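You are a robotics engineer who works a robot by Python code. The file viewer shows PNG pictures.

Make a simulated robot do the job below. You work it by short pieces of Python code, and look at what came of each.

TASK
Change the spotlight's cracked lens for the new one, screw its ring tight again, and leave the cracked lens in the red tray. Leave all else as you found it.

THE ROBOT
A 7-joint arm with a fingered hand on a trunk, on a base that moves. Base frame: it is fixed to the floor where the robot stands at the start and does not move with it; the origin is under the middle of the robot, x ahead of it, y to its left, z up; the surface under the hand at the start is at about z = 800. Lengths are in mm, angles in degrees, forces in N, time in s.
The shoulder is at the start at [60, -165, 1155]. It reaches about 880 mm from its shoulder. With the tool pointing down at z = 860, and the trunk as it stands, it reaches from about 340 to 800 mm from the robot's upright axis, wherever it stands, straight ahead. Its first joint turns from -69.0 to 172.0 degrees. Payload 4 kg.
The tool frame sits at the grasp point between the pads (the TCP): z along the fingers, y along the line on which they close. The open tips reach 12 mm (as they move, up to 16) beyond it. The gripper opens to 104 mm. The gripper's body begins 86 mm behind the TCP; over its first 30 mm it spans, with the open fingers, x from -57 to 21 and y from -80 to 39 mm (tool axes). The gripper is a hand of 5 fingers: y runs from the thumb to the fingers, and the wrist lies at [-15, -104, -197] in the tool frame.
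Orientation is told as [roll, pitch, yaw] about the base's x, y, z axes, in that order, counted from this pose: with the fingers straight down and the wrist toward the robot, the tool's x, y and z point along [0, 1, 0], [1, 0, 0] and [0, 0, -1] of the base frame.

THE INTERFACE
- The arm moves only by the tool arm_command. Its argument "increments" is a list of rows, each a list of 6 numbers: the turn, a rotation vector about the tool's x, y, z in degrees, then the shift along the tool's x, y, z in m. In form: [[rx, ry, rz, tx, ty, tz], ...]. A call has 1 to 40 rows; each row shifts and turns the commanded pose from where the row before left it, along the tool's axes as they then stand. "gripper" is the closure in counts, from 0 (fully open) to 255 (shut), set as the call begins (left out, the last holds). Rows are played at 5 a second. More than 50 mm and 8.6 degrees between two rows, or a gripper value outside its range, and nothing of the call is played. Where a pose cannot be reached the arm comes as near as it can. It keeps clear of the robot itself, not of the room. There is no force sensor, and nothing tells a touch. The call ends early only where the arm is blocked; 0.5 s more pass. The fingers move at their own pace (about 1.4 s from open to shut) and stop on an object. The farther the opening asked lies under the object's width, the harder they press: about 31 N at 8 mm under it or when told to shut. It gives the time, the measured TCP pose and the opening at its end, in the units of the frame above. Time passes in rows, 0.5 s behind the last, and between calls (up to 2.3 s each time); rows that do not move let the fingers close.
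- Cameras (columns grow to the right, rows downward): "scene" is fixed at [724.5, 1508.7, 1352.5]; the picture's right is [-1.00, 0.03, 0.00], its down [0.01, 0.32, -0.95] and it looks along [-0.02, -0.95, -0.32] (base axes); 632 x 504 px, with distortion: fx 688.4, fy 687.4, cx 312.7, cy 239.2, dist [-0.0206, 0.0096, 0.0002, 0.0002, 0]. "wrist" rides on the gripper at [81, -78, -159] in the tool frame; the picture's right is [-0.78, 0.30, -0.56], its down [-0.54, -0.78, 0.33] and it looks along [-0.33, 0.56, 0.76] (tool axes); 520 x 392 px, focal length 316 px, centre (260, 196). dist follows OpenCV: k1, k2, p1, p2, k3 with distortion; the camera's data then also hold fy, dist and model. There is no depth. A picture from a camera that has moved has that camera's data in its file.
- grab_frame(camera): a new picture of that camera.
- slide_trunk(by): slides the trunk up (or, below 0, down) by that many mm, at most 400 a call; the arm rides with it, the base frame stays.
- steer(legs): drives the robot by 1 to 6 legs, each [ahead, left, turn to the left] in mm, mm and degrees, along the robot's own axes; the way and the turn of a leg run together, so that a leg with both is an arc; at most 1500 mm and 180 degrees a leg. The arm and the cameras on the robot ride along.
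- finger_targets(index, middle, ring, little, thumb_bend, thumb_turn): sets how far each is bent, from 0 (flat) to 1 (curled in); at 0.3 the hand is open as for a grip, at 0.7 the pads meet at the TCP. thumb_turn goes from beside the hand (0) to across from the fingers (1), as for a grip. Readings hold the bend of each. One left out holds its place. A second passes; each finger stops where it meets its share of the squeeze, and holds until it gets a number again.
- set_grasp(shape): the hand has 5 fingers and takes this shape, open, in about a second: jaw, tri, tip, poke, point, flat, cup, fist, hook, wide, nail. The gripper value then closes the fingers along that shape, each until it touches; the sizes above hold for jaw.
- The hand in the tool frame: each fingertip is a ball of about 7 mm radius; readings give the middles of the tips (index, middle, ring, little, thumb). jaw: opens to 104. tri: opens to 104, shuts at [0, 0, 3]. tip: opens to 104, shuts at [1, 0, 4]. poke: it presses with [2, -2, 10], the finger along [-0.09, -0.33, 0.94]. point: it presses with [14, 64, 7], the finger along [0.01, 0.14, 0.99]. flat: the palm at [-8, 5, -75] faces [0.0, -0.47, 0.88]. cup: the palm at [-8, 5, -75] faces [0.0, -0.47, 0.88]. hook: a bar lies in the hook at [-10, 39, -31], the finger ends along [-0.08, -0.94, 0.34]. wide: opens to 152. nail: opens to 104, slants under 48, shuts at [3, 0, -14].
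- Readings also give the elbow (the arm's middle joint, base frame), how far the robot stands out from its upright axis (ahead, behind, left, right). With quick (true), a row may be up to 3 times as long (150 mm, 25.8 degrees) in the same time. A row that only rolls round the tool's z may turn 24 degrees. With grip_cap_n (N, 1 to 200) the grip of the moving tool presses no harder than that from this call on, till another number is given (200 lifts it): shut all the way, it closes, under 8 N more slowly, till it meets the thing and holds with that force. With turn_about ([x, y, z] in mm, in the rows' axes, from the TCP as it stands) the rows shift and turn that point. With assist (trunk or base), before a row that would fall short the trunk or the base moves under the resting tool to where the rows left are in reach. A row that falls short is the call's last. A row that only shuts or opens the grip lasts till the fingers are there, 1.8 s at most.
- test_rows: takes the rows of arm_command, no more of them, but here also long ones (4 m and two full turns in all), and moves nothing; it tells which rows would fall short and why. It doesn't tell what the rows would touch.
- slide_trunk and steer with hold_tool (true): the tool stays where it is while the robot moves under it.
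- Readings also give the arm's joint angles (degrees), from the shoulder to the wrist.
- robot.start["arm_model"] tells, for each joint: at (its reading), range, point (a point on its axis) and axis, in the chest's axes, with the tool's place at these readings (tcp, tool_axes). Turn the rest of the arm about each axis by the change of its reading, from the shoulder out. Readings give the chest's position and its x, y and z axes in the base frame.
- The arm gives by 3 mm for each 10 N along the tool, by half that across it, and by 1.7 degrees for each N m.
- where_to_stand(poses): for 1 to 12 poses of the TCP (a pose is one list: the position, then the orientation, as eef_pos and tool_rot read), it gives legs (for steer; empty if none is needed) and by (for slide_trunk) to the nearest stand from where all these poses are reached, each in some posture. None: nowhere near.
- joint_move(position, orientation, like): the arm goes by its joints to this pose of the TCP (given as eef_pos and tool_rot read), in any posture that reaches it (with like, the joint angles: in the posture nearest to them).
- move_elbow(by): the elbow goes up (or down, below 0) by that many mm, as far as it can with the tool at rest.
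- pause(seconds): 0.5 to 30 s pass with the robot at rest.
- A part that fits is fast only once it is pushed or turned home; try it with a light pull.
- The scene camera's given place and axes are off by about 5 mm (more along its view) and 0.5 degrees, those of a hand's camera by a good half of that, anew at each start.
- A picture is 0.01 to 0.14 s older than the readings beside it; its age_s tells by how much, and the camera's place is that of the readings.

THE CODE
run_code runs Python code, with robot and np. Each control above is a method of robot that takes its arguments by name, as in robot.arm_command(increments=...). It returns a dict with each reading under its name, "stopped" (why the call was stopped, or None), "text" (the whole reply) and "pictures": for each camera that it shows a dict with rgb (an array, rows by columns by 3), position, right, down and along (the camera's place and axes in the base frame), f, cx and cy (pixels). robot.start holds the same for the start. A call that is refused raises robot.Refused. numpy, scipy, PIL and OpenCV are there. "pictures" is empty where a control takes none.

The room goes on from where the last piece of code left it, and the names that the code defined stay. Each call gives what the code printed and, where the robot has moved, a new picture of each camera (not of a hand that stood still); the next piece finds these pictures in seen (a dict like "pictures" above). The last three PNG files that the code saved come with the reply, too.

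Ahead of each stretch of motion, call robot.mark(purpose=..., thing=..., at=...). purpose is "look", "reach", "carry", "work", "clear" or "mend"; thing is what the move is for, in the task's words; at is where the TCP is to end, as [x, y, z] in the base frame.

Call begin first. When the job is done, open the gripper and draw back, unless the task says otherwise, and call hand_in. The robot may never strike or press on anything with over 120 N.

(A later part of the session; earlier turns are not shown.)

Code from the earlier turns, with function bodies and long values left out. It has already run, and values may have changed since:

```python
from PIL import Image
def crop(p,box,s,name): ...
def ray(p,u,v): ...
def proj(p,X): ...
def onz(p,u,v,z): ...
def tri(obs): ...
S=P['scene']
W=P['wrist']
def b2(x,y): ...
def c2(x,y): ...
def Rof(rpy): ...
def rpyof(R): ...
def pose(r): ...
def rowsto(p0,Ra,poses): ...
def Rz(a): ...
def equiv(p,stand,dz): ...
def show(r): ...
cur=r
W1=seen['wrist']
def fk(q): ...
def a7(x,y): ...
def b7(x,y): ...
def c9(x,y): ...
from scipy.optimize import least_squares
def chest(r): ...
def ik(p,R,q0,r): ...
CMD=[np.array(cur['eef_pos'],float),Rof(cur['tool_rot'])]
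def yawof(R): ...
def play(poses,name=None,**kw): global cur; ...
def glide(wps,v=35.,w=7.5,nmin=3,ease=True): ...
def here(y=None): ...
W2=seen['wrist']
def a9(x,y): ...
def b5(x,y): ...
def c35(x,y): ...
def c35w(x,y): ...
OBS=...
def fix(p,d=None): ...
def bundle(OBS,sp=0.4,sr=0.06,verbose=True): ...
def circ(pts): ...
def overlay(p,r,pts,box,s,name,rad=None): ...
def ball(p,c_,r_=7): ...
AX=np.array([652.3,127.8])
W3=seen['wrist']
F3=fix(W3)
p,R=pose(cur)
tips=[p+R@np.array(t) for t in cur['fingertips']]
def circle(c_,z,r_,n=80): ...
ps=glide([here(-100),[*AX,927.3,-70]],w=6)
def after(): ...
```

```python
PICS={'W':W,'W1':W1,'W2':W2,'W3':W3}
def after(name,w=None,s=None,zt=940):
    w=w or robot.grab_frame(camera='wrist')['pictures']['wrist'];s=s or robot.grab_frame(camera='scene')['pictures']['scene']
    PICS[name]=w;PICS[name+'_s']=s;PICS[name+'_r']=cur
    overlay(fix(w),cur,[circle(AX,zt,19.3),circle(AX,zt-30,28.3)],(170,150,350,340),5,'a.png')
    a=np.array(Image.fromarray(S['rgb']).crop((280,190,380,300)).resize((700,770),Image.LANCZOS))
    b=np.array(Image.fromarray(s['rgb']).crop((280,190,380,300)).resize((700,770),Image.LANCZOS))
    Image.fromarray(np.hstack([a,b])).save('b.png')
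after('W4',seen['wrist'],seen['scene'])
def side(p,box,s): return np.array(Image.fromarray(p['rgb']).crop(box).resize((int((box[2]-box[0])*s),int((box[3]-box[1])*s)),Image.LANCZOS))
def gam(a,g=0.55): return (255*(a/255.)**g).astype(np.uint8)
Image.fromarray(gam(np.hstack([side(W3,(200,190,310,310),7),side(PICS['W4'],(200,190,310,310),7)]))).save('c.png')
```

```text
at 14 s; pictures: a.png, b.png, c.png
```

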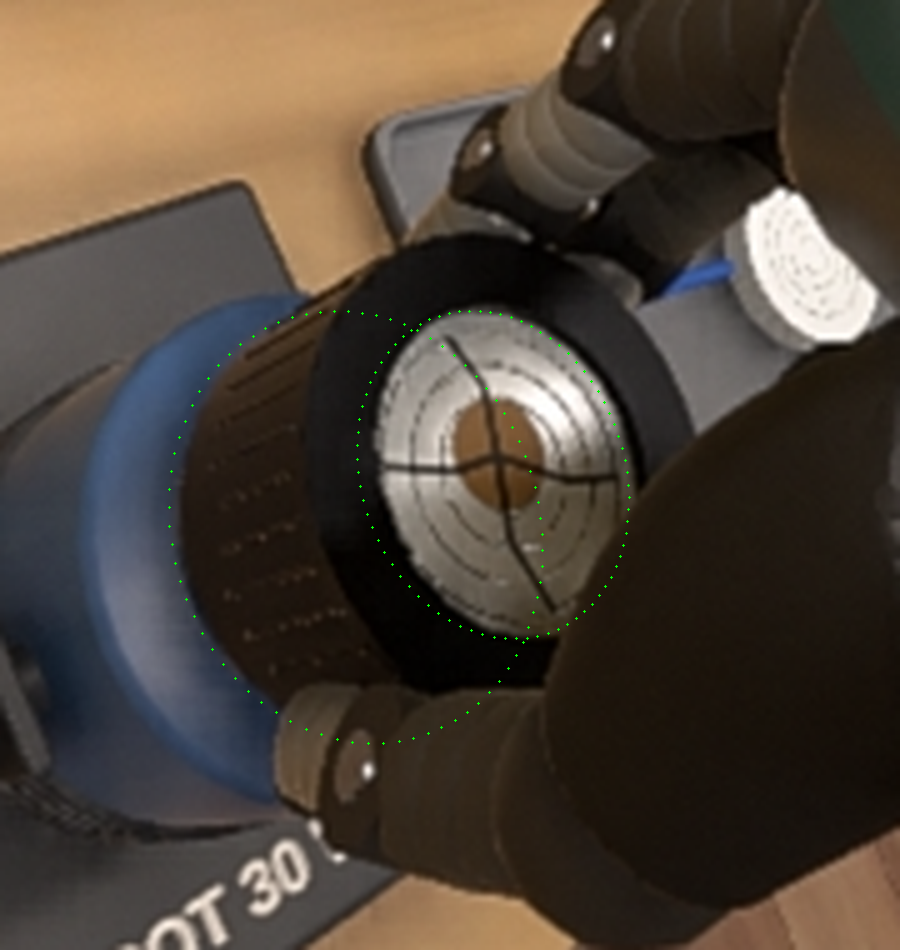

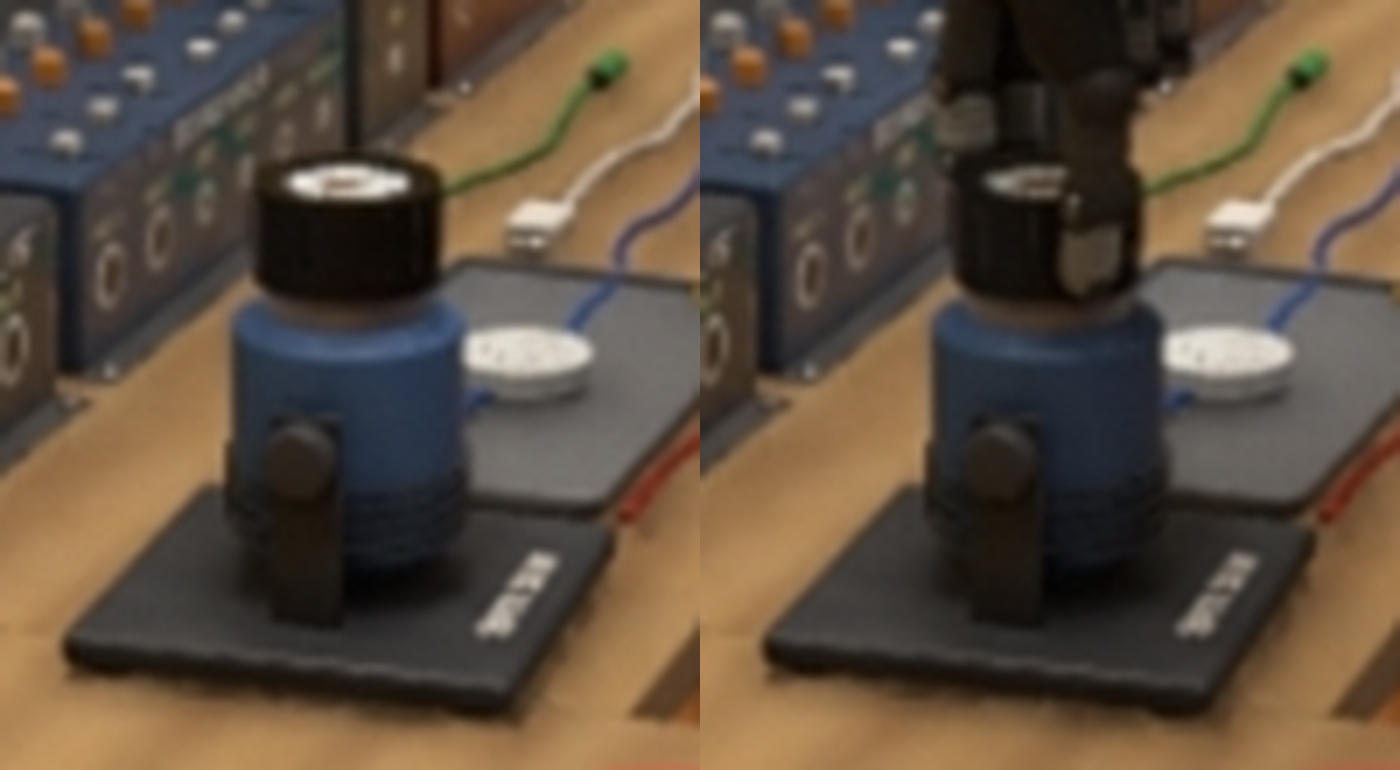

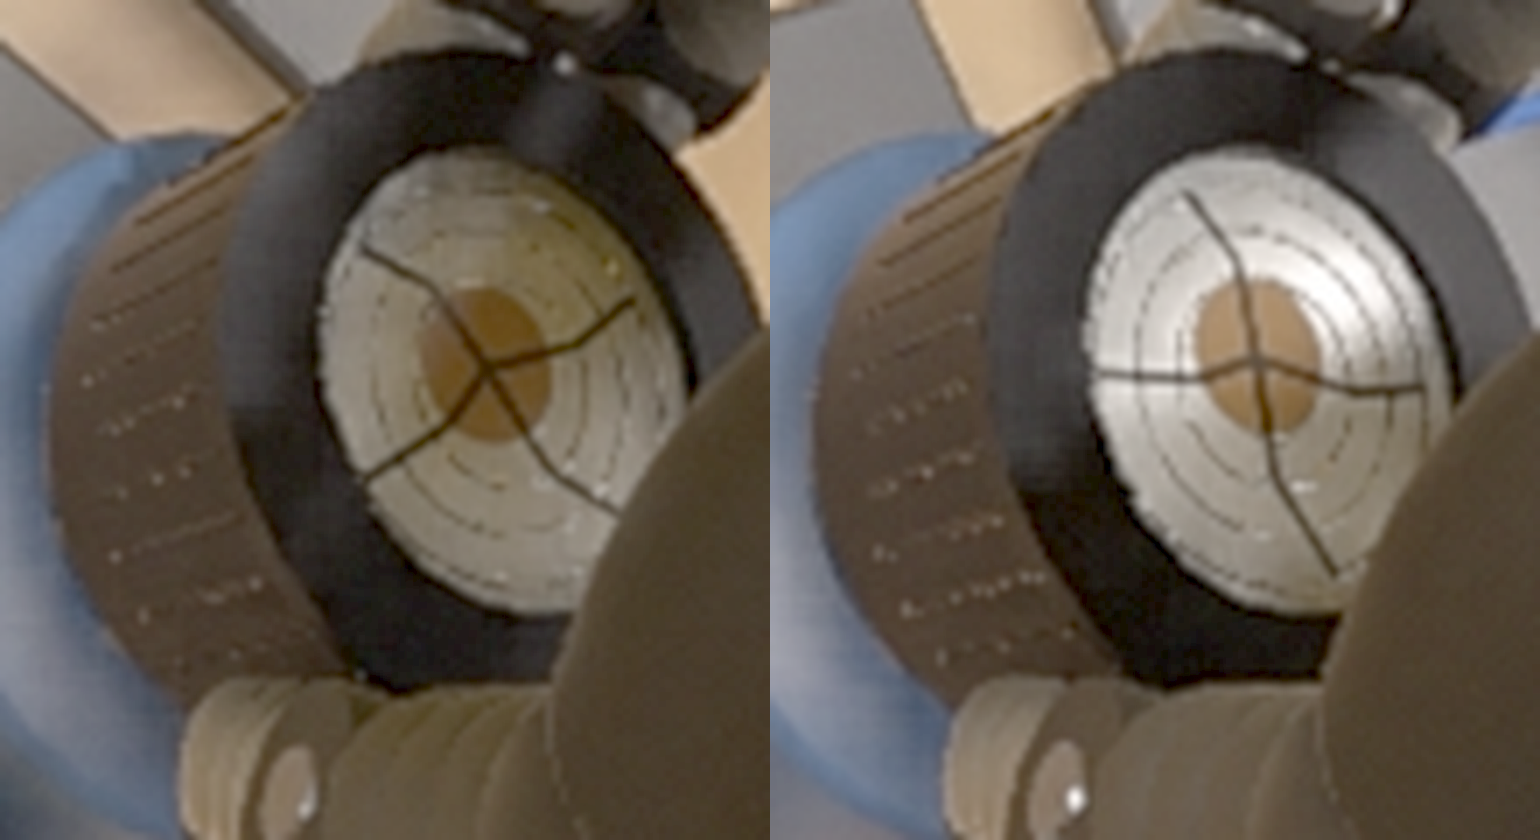

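```python
robot.mark(purpose='work',thing="spotlight's ring",at=[*AX,929.3])
ps=glide([here(-70),[*AX,928.3,20]],w=7.5)
r=play(ps,'stroke1a')
after('W5')
pm,_=pose(r)
if r['stopped'] is None and np.linalg.norm(pm-CMD[0])<3:
    ps=glide([here(20),[*AX,929.3,110]],w=7.5)
    r=play(ps,'stroke1b')
    after('W6')
    Image.fromarray(gam(np.hstack([side(PICS['W5'],(200,190,310,310),7),side(PICS['W6'],(200,190,310,310),7)]))).save('c.png')
print(r['text'])
```

```text
stroke1a | stopped None | t 17.0 pos [651.9, 128.9, 927.5] rot [0.0, 0.0, 20.0] err [-0.4  1.1 -0.8] [0. 0. 0.] gap 42.0
   q [109.5, 41.9, -121.0, 104.6, 84.2, -34.8, 25.1] elbow [299.7, -73.3, 1235.0] tips [[9.6, 31.5, 3.4], [-8.9, 31.8, 4.4], [-24.5, -3.4, -66.3], [-37.2, -6.3, -71.6], [-1.0, -32.2, 2.8]]
stroke1b | stopped None | t 20.4 pos [653.4, 129.2, 929.9] rot [-0.4, -0.1, 110.0] err [1.1 1.4 0.6] [ 0.2 -0.3 -0. ] gap 41.9
   q [90.3, 26.6, -95.9, 63.4, 129.5, -88.8, -97.5] elbow [385.7, -23.7, 1156.4] tips [[9.6, 31.5, 3.4], [-7.3, 31.3, 3.8], [-24.5, -3.4, -66.3], [-37.2, -6.3, -71.6], [2.5, -33.0, 2.3]]
clock: 20.4
eef_pos: [653.4, 129.2, 929.9]
tool_rot: [-0.4, -0.1, 110.0]
finger_gap: 41.9
shape: tri
bend: [0.51, 0.52, 1.0, 1.0, 0.55, 0.99]
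fingertips: [[9.6, 31.5, 3.4], [-7.3, 31.3, 3.8], [-24.5, -3.4, -66.3], [-37.2, -6.3, -71.6], [2.5, -33.0, 2.3]]
joint angles: [90.3, 26.6, -95.9, 63.4, 129.5, -88.8, -97.5]
elbow: [385.7, -23.7, 1156.4]
joints allow a turn about the tool's z of: [270.0, -80.0]
trunk travel left (down, up): [-650.0, 260.0]
robot x, y, heading: [153.7, 395.3, -21.8]
stands out: [706.0, 240.0, 240.0, 373.0]
chest position: [154.7, 390.6, 1156.1]
chest axes: [[0.9274, -0.3739, -0.0046], [0.374, 0.9274, 0.0025], [0.0033, -0.0041, 1.0]]
at 20 s; pictures: scene, wrist, a.png, b.png, c.png
```

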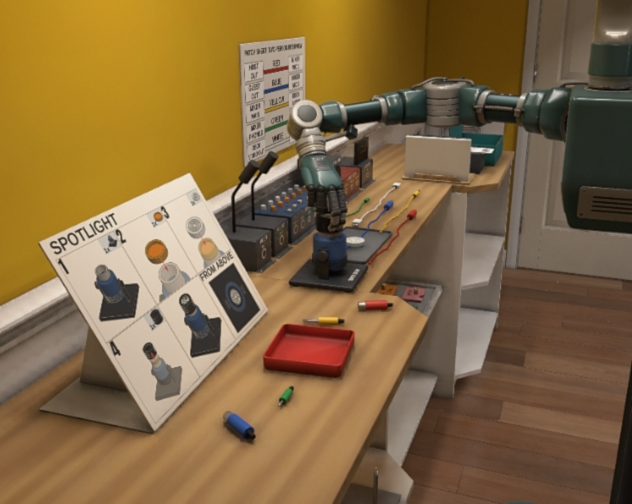

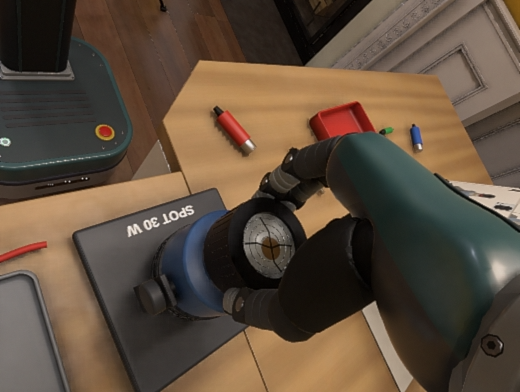

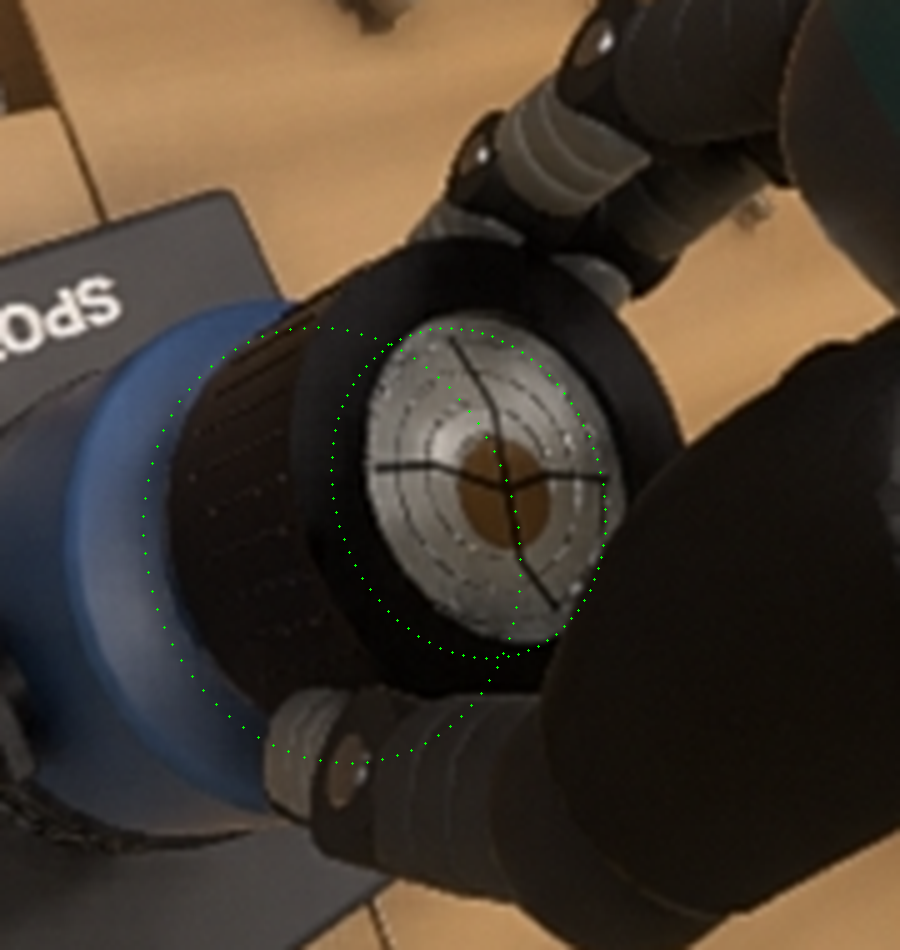

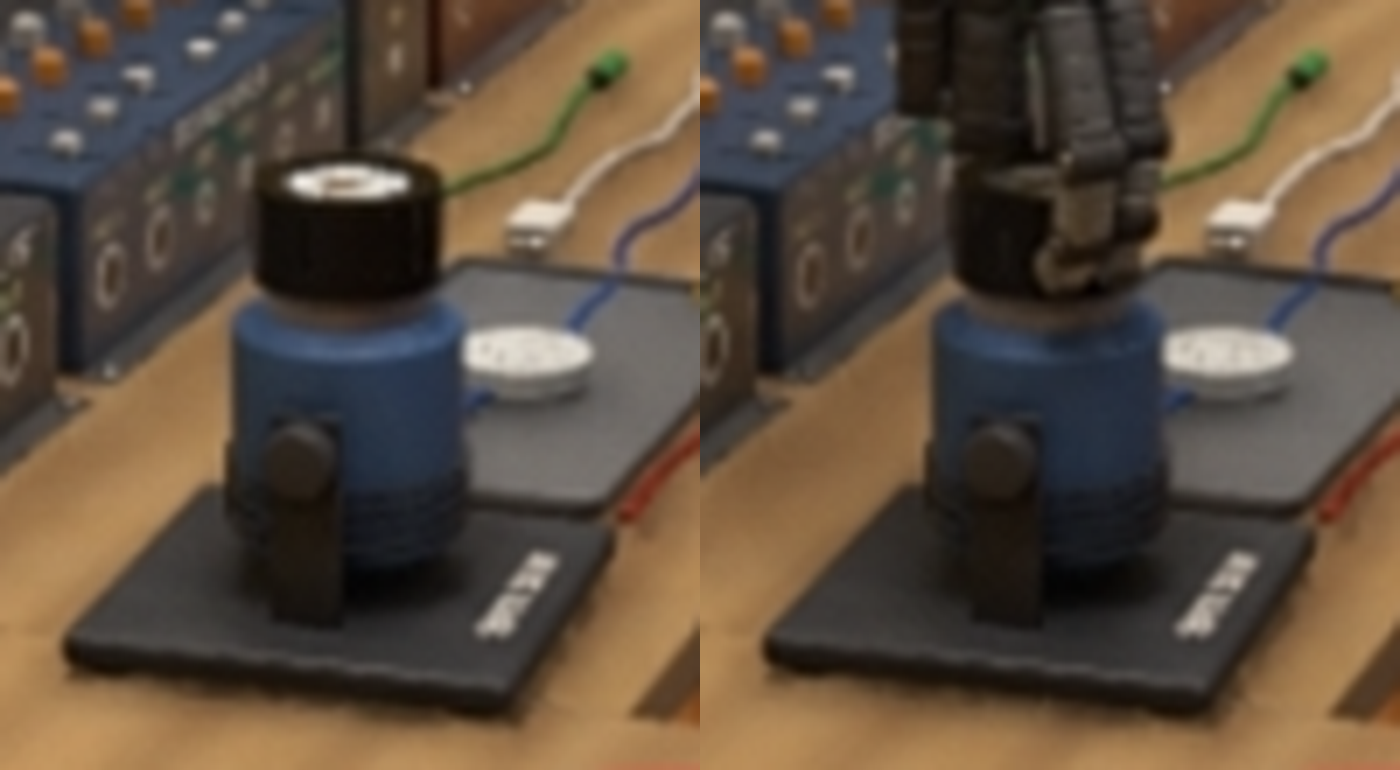

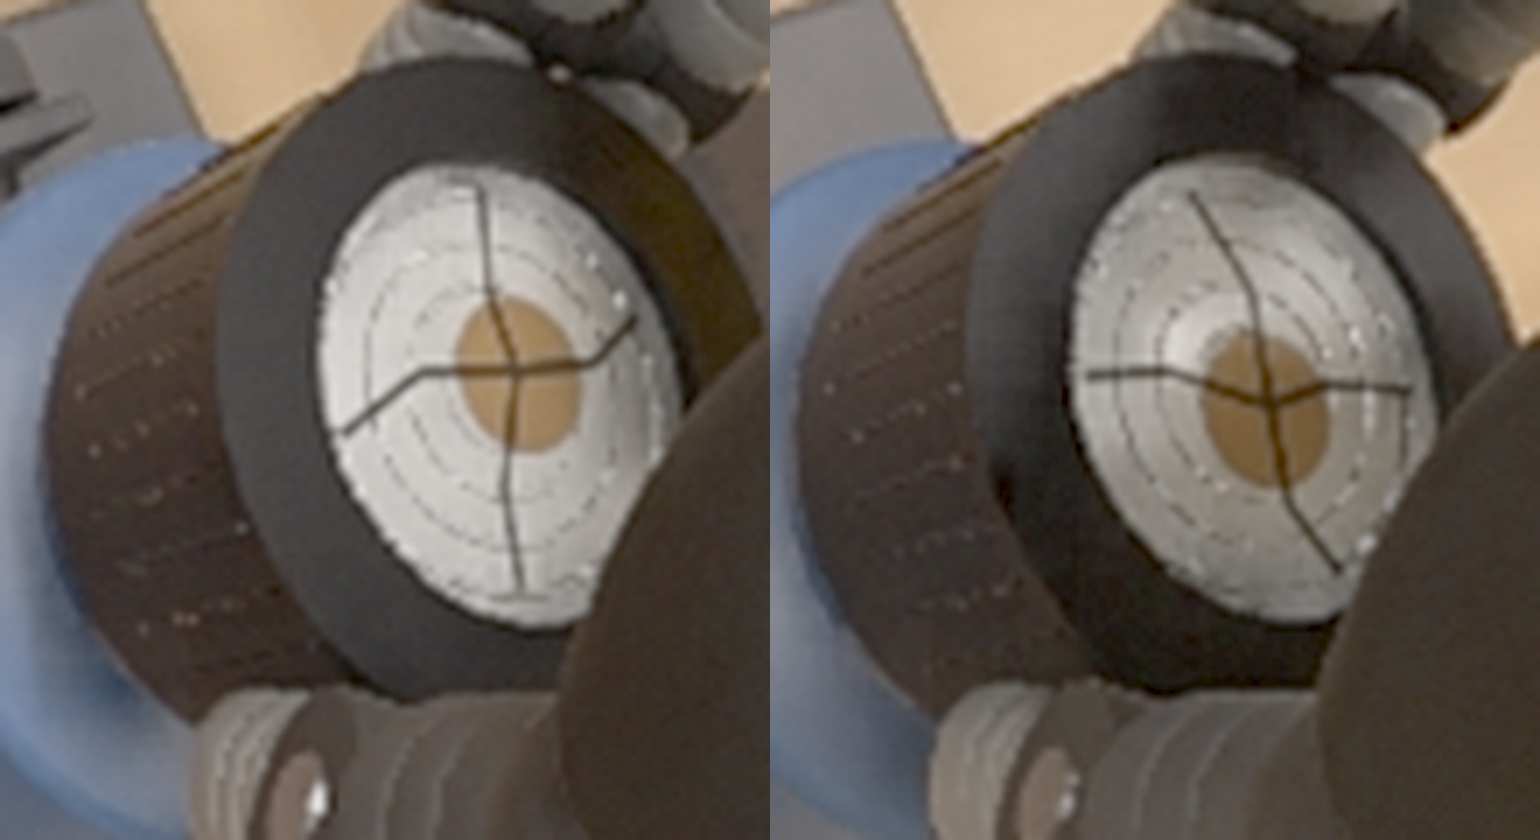

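```python
W4,W5,W6=PICS['W4'],PICS['W5'],PICS['W6']
def sd(p,x,y,right=False): return (p,200+(x-(770 if right else 0))/7-.5,190+y/7-.5)
OBS['crack']+=[sd(W3,487,371),sd(W4,1259,359,1),sd(W5,516,371),sd(W6,1271,406,1)]
OBS['crk2']+=[sd(W3,361,245),sd(W4,1186,192,1),sd(W5,636,317),sd(W6,1339,574,1)]
OBS['crk3']+=[sd(W3,633,299),sd(W4,1424,388,1),sd(W5,521,592),sd(W6,1087,377,1)]
OBS['crk4']+=[sd(W4,1336,573,1),sd(W5,342,434),sd(W6,1191,193,1)]
OBS['crk1']+=[sd(W5,479,187),sd(W6,1413,390,1)]
DEL,XX=bundle(OBS,sp=0.6,sr=0.1)
for n in ('W4','W5','W6'):
    p,R=pose(PICS[n+'_r']);w_=PICS[n]
    print(n,p,R.T@(w_['position']-p), np.round(R.T@w_['along']*1000),np.round(R.T@w_['right']*1000))
Image.fromarray(W5['rgb']).resize((1040,784),Image.LANCZOS).save('c.png')
```

```text
delta [-2.1, 2.01, -2.72, -0.3, 0.03, 0.4] sd [2.05, 1.26, 2.65, 0.16, 0.14, 0.14] rms 0.6673703471289716
crack [655.  128.8 940.3] [0.4 0.4 3.5] raw [655.7 128.  945.1] [0.2, 1.8, 1.8, 1.9, 1.1, 2.7, 4.1]
newlens [581.1 -81.4 815. ] [0.8 0.8 3.7] raw [584.5 -81.9 819.5] [0.4, 0.9, 0.7]
blue [610.  -27.1 810.4] [0.7 0.7 3.7] raw [612.7 -27.7 815.2] [0.7, 0.3, 0.7]
green [ 664.3 -110.4  806.6] [0.9 0.9 3.8] raw [ 667.1 -109.7  811.3] [1.2, 0.8, 0.7]
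crk1 [664.7 141.5 940.4] [0.4 0.4 3.5] raw [664.6 140.9 945.6] [0.8, 2.6, 1.9, 2.5, 3.7]
crk2 [668.9 122.8 940.1] [0.4 0.4 3.5] raw [669.3 122.3 944.9] [0.3, 2.0, 2.1, 2.0, 0.9, 2.9, 4.5]
crk3 [641.2 116.9 940.2] [0.4 0.4 3.5] raw [642.4 116.2 944.9] [0.4, 1.4, 1.7, 1.5, 1.1, 2.5, 4.0]
crk4 [637.9 136.8 940.3] [0.4 0.4 3.5] raw [638.8 135.9 945.1] [0.6, 2.2, 2.0, 1.7, 2.6, 3.9]
hostjack [796.   49.6 831.8] [0.8 0.7 3.8] raw [795.1  49.8 837.8] [0.6, 0.6, 0.9]
guestjack [757.8 -43.1 832.1] [0.8 0.8 3.8] raw [758.2 -42.4 837.2] [0.3, 0.3]
mic1 [ 724.3 -122.8  833.5] [0.9 1.  3.8] raw [ 726.6 -121.5  838.1] [1.1, 1.2, 1.2]
mic2 [ 706.2 -167.9  832.5] [1.  1.1 3.8] raw [ 709.1 -166.3  837. ] [0.7, 1.0, 1.2]
yellow [ 509.3 -163.5  808.8] [1.1 1.  3.9] raw [ 513.8 -164.1  813. ] [0.3, 0.3]
usb [ 559.1 -257.1  810.6] [1.3 1.4 4. ] raw [ 563.8 -256.5  814.6] [0.7, 0.7]
screw [ 725.6 -104.8  803.1] [0.9 1.  3.9] raw [ 727.4 -103.5  808.4] [0.4, 0.7, 0.9]
screwg [803.1  80.9 801.1] [0.9 0.8 4.2] raw [800.5  81.9 810.7] [0.5, 0.5]
W4 [651.7 128.4 927.8] [  81.3  -78.3 -159.4] [-334.  554.  762.] [-776.  296. -556.]
W5 [651.9 128.9 927.5] [  80.7  -76.9 -160.7] [-335.  554.  762.] [-776.  296. -557.]
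W6 [653.4 129.2 929.9] [  80.4  -78.  -159. ] [-331.  558.  761.] [-777.  296. -555.]
at 20 s; pictures: c.png
```

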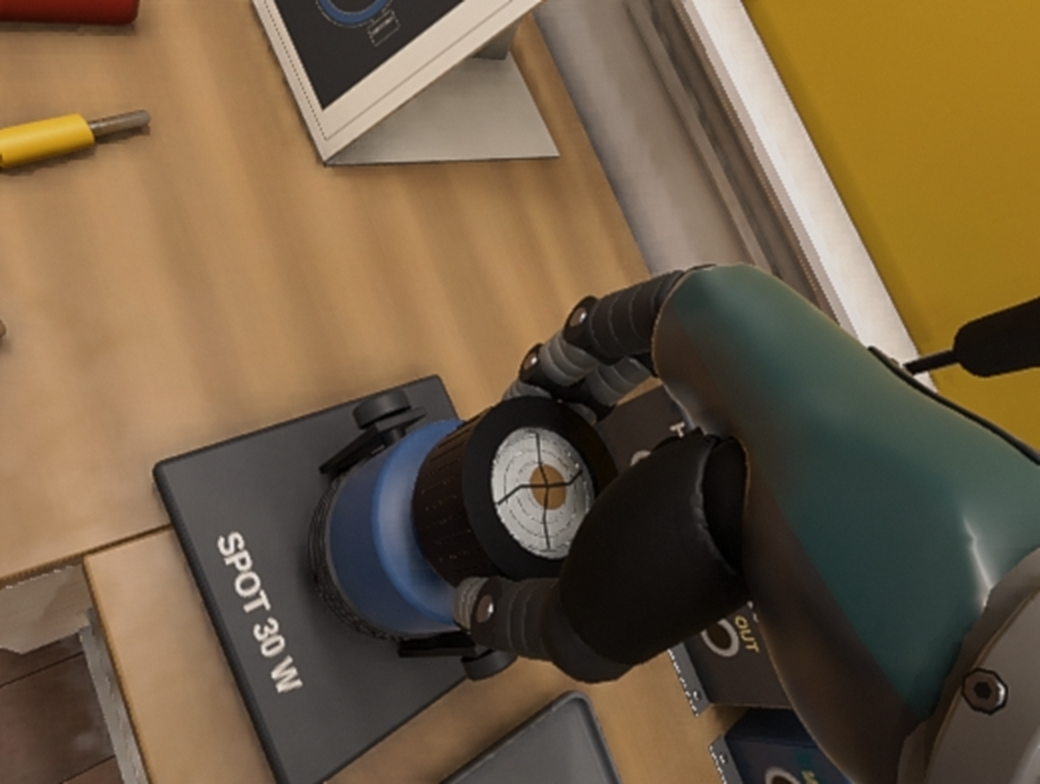

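```python
def subedge(p,c_,z,r_,sign,n=90,span=2.5,ang=None,minc=12):
    """edge points near a horizontal circle; sign +1: brighter outside, -1: darker outside, 0: any"""
    from scipy.ndimage import map_coordinates,gaussian_filter
    g=p['rgb'].astype(float)
    out=[]
    for t in (np.linspace(0,2*np.pi,n,endpoint=False) if ang is None else np.radians(ang)):
        rr=r_+np.linspace(-span,span,41)
        X=np.c_[c_[0]+rr*np.cos(t),c_[1]+rr*np.sin(t),np.full(41,z)]
        uv=proj(p,X)
        v=np.stack([map_coordinates(g[...,k],[uv[:,1],uv[:,0]],order=3,mode='nearest') for k in range(3)],-1)
        dv=np.gradient(v,axis=0)
        d=np.linalg.norm(dv,axis=1) if sign==0 else sign*dv.mean(1)
        i=np.argmax(d)
        if 2<i<38 and d[i]*8>minc: out.append(uv[i])
    return np.array(out)
def fitc(p,uv,z=None,r_=None,c0=None):
    def res(x):
        zz=z if z is not None else x[2]; rr=r_ if r_ is not None else x[3]
        X=np.array([onz(p,u,v,zz) for u,v in uv]);return np.linalg.norm(X[:,:2]-x[:2],axis=1)-rr
    s=least_squares(res,[*(AX if c0 is None else c0),z or 940,r_ or 19],loss='cauchy',f_scale=0.25)
    return np.round(s.x,2).tolist(),len(uv),round(float(np.median(np.abs(s.fun))),2)
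for n in ('W1','W2','W3','W4','W5','W6'):
    f=fix(PICS[n]);uv=subedge(f,[653,128.4],941.5,19,-1)
    print(n,fitc(f,uv,z=941.5))
robot.mark(purpose='work',thing="spotlight's ring",at=[*AX,932.3])
r=play([(np.r_[AX,931.],Rof([0,0,110])),(np.r_[AX,932.5],Rof([0,0,110]))],'pull')
after('W7')
f=fix(PICS['W7']);print(fitc(f,subedge(f,[653,128.4],941.5,19,-1),z=941.5),f['position']-fix(W6)['position'])
Image.fromarray(gam(np.hstack([side(PICS['W6'],(200,190,310,310),7),side(PICS['W7'],(200,190,310,310),7)]))).save('c.png')
```

```text
W1 ([652.06, 128.98, 941.53, 19.16], 90, 0.2)
W2 ([654.42, 129.28, 941.35, 18.89], 90, 0.16)
W3 ([654.23, 128.88, 941.92, 18.52], 74, 0.19)
W4 ([652.5, 128.66, 941.53, 18.6], 82, 0.19)
W5 ([653.54, 128.41, 941.46, 18.65], 75, 0.22)
W6 ([652.26, 129.72, 941.26, 18.58], 79, 0.2)
pull | stopped None | t 21.0 pos [653.2, 129.1, 930.3] rot [-0.1, 0.0, 110.2] err [ 0.9  1.3 -2.2] [ 0.  -0.1  0.2] gap 41.9
   q [90.3, 26.7, -95.9, 63.6, 129.4, -88.9, -97.5] elbow [383.0, -20.7, 1156.3] tips [[9.6, 31.5, 3.4], [-7.3, 31.3, 3.8], [-24.5, -3.4, -66.3], [-37.2, -6.3, -71.6], [1.0, -33.0, 3.4]]
([652.39, 129.25, 941.5, 18.69], 83, 0.24) [-0.2 -0.5  0.8]
at 21 s; pictures: scene, wrist, a.png, b.png, c.png
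```

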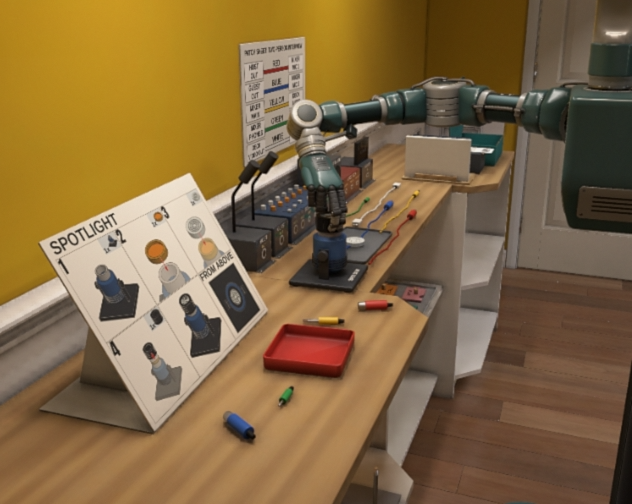

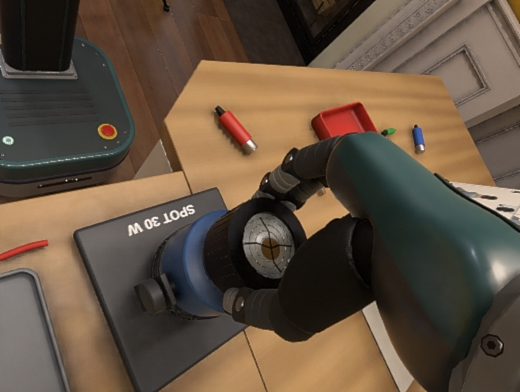

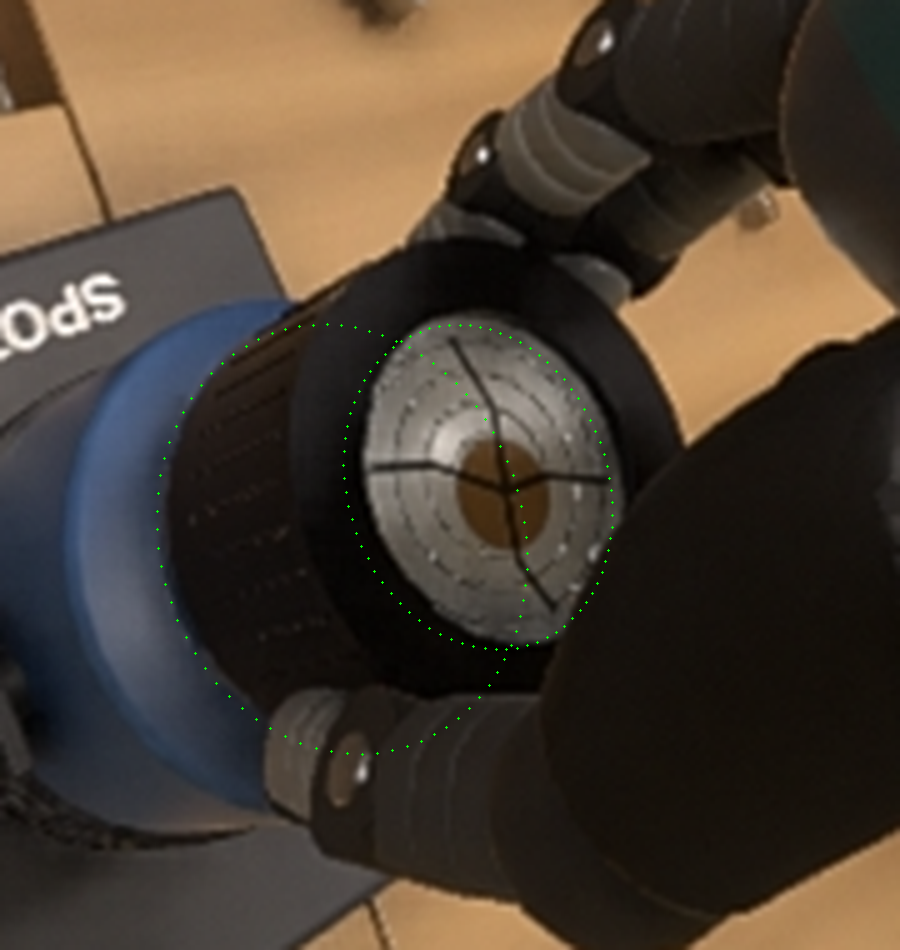

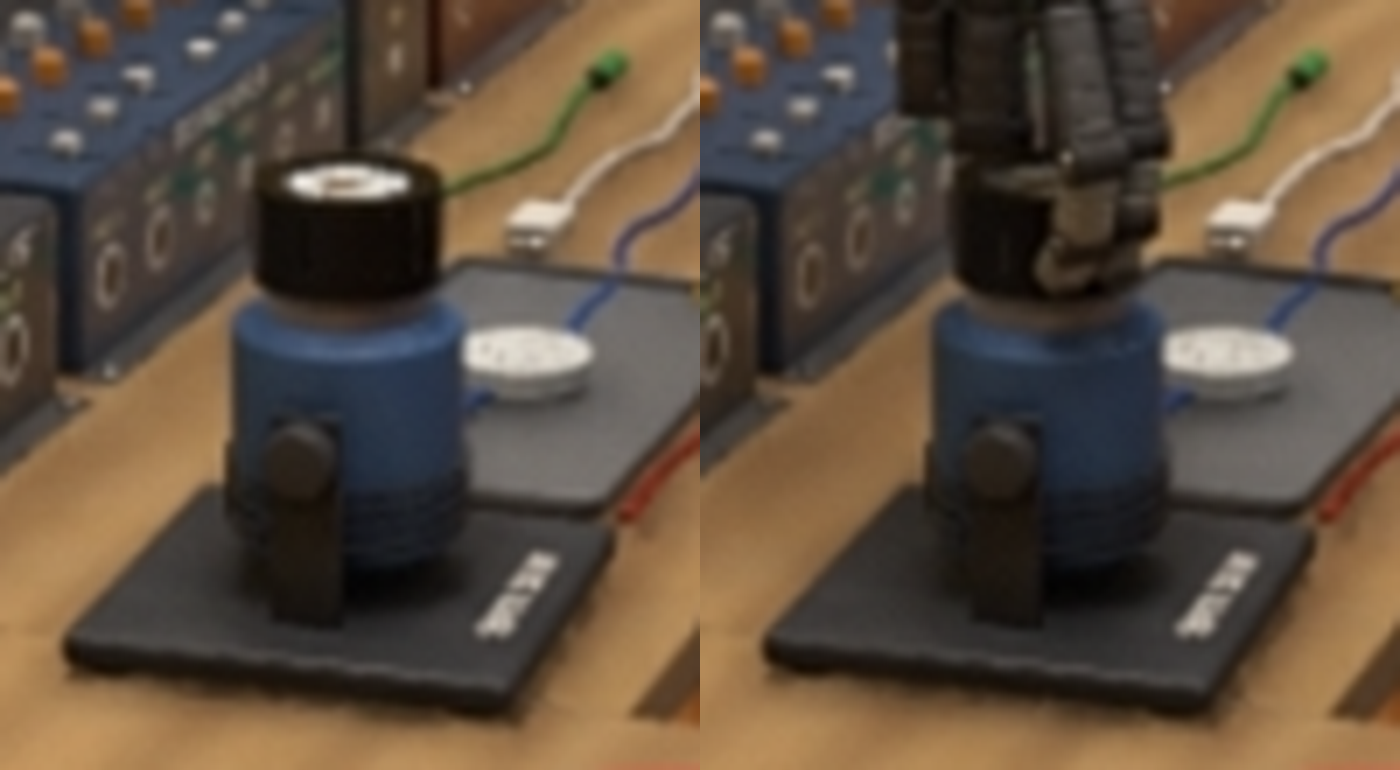

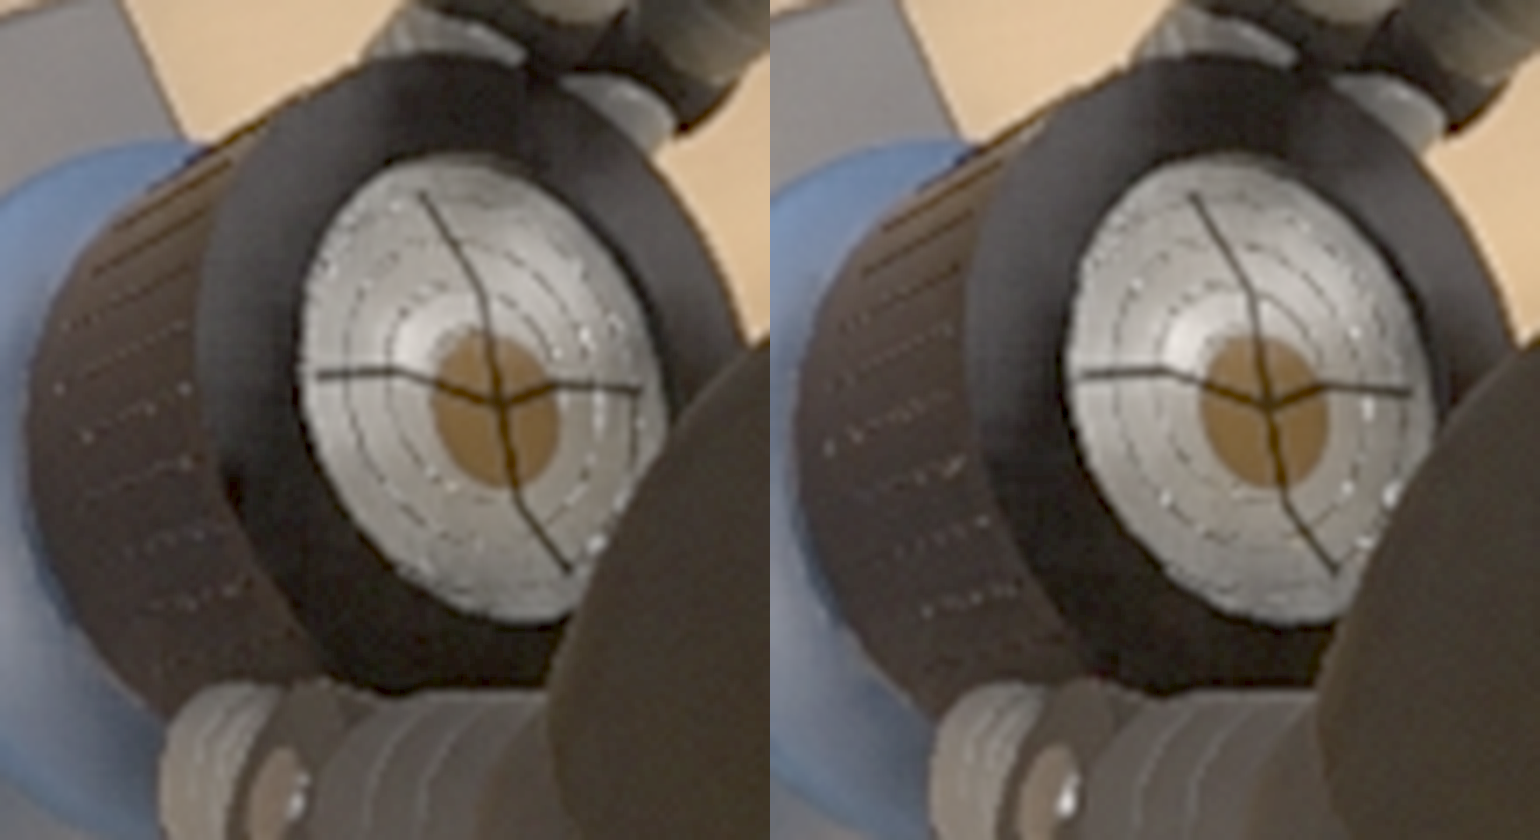

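```python
AX=np.array([652.7,128.3])
def roll(y0,y1,w=18):
    n=int(np.ceil(abs(y1-y0)/w))+2
    wt=np.ones(n);wt[0]=wt[-1]=0.3;wt[1]=wt[-2]=0.75
    return y0+(y1-y0)*np.cumsum(wt)/wt.sum()
def regrip(y0,y1,z,name):
    robot.mark(purpose='reach',thing="spotlight's ring",at=[*AX,z])
    ps=[(CMD[0].copy(),CMD[1].copy()),(np.r_[AX,z],Rof([0,0,y0]))]+[(np.r_[AX,z],Rof([0,0,y])) for y in roll(y0,y1)]
    rows=rowsto(*CMD,ps)
    r=play(ps,name+' back',gripper=50)
    return r
_rowsto=rowsto
def rowsto(p0,Ra,poses):
    return [[0.0 if abs(x)<1e-9 else x for x in row] for row in _rowsto(p0,Ra,poses)]
r=regrip(110,-100,928,'s2')
pm,Rm=pose(r)
if r['stopped'] is None and np.linalg.norm(pm-CMD[0])<3:
    r=play([(CMD[0].copy(),CMD[1].copy())],'grip2',gripper=255)
after('W8')
```

```text
s2 back | stopped None | t 25.9 pos [653.4, 130.7, 929.6] rot [0.0, 0.0, -100.3] err [0.7 2.4 1.6] [ 0.   0.  -0.3] gap 81.3
   q [105.1, 13.6, -115.7, 86.3, 86.2, -100.5, 146.5] elbow [424.1, 39.1, 1233.7] tips [[9.4, 48.5, 4.0], [-9.5, 48.6, 3.6], [-25.6, -7.8, -54.5], [-36.3, -8.0, -62.1], [-0.5, -49.9, 3.0]]
grip2 | stopped None | t 27.4 pos [653.3, 131.0, 929.3] rot [-0.1, 0.1, -100.1] err [0.6 2.7 1.3] [ 0.1  0.1 -0.1] gap 50.0
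   q [105.1, 13.6, -115.7, 86.3, 86.2, -100.5, 146.3] elbow [424.1, 39.1, 1233.7] tips [[9.4, 32.9, 3.1], [-9.7, 33.3, 4.3], [-25.3, -6.7, -58.9], [-36.3, -8.8, -63.7], [0.4, -32.7, 2.8]]
at 27 s; pictures: scene, wrist, a.png, b.png
```

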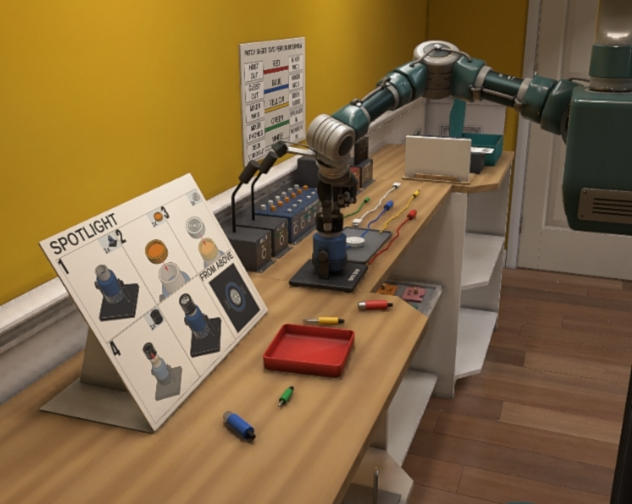

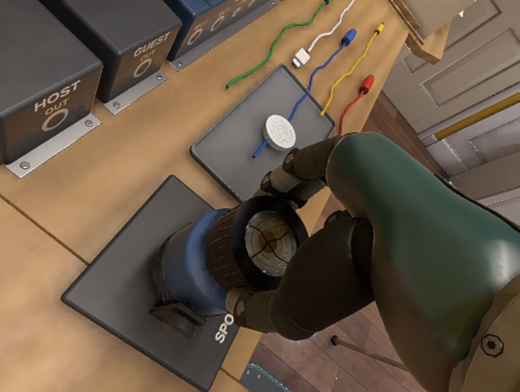

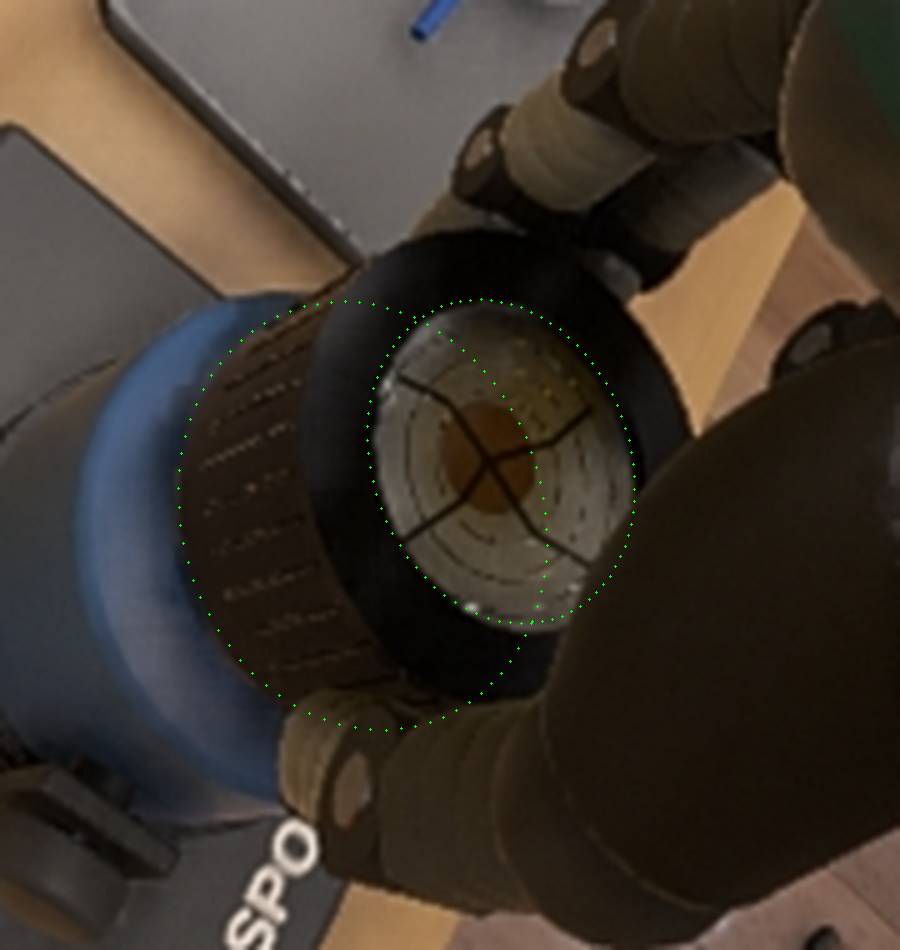

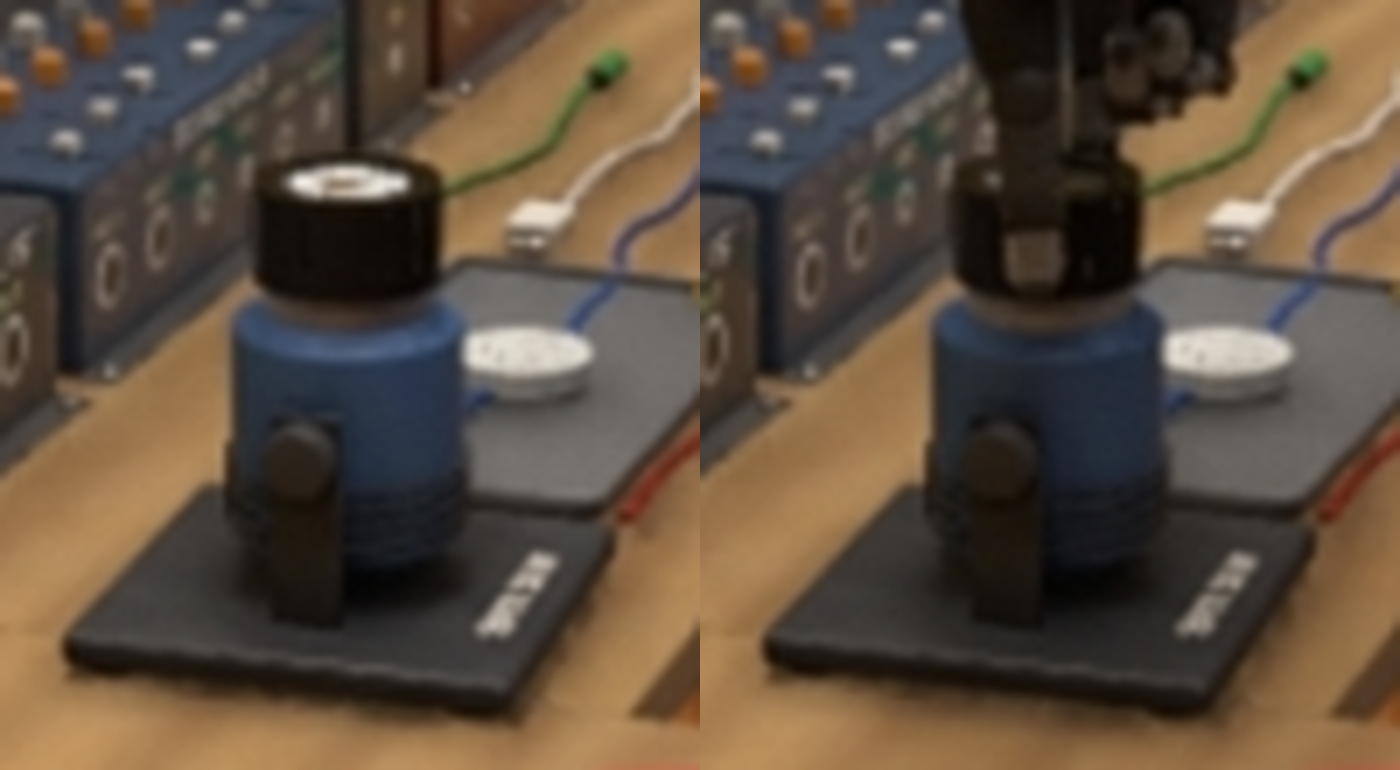

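```python
CMD[0]=CMD[0]+[0.4,1.3,1.3]
AX=np.array([653.,129.])
robot.mark(purpose='work',thing="spotlight's ring",at=[*AX,933])
ps=glide([here(-100),[*AX,931.5,-60],[*AX,932.5,3]],w=7.5)
r=play(ps,'stroke2a')
after('W9')
Image.fromarray(gam(np.hstack([side(PICS['W8'],(200,190,310,310),7),side(PICS['W9'],(200,190,310,310),7)]))).save('c.png')
```

```text
stroke2a | stopped None | t 31.1 pos [650.9, 126.9, 930.0] rot [-0.2, 0.4, 2.7] err [-2.1 -2.1 -2.5] [-0.2  0.4 -0.3] gap 42.0
   q [111.8, 39.5, -122.7, 108.7, 67.7, -42.4, 57.2] elbow [305.7, -65.1, 1247.4] tips [[8.8, 32.4, 3.6], [-10.5, 32.6, 4.0], [-25.0, -4.8, -65.2], [-37.4, -4.5, -69.4], [0.4, -32.7, 2.8]]
at 31 s; pictures: scene, wrist, a.png, b.png, c.png
```

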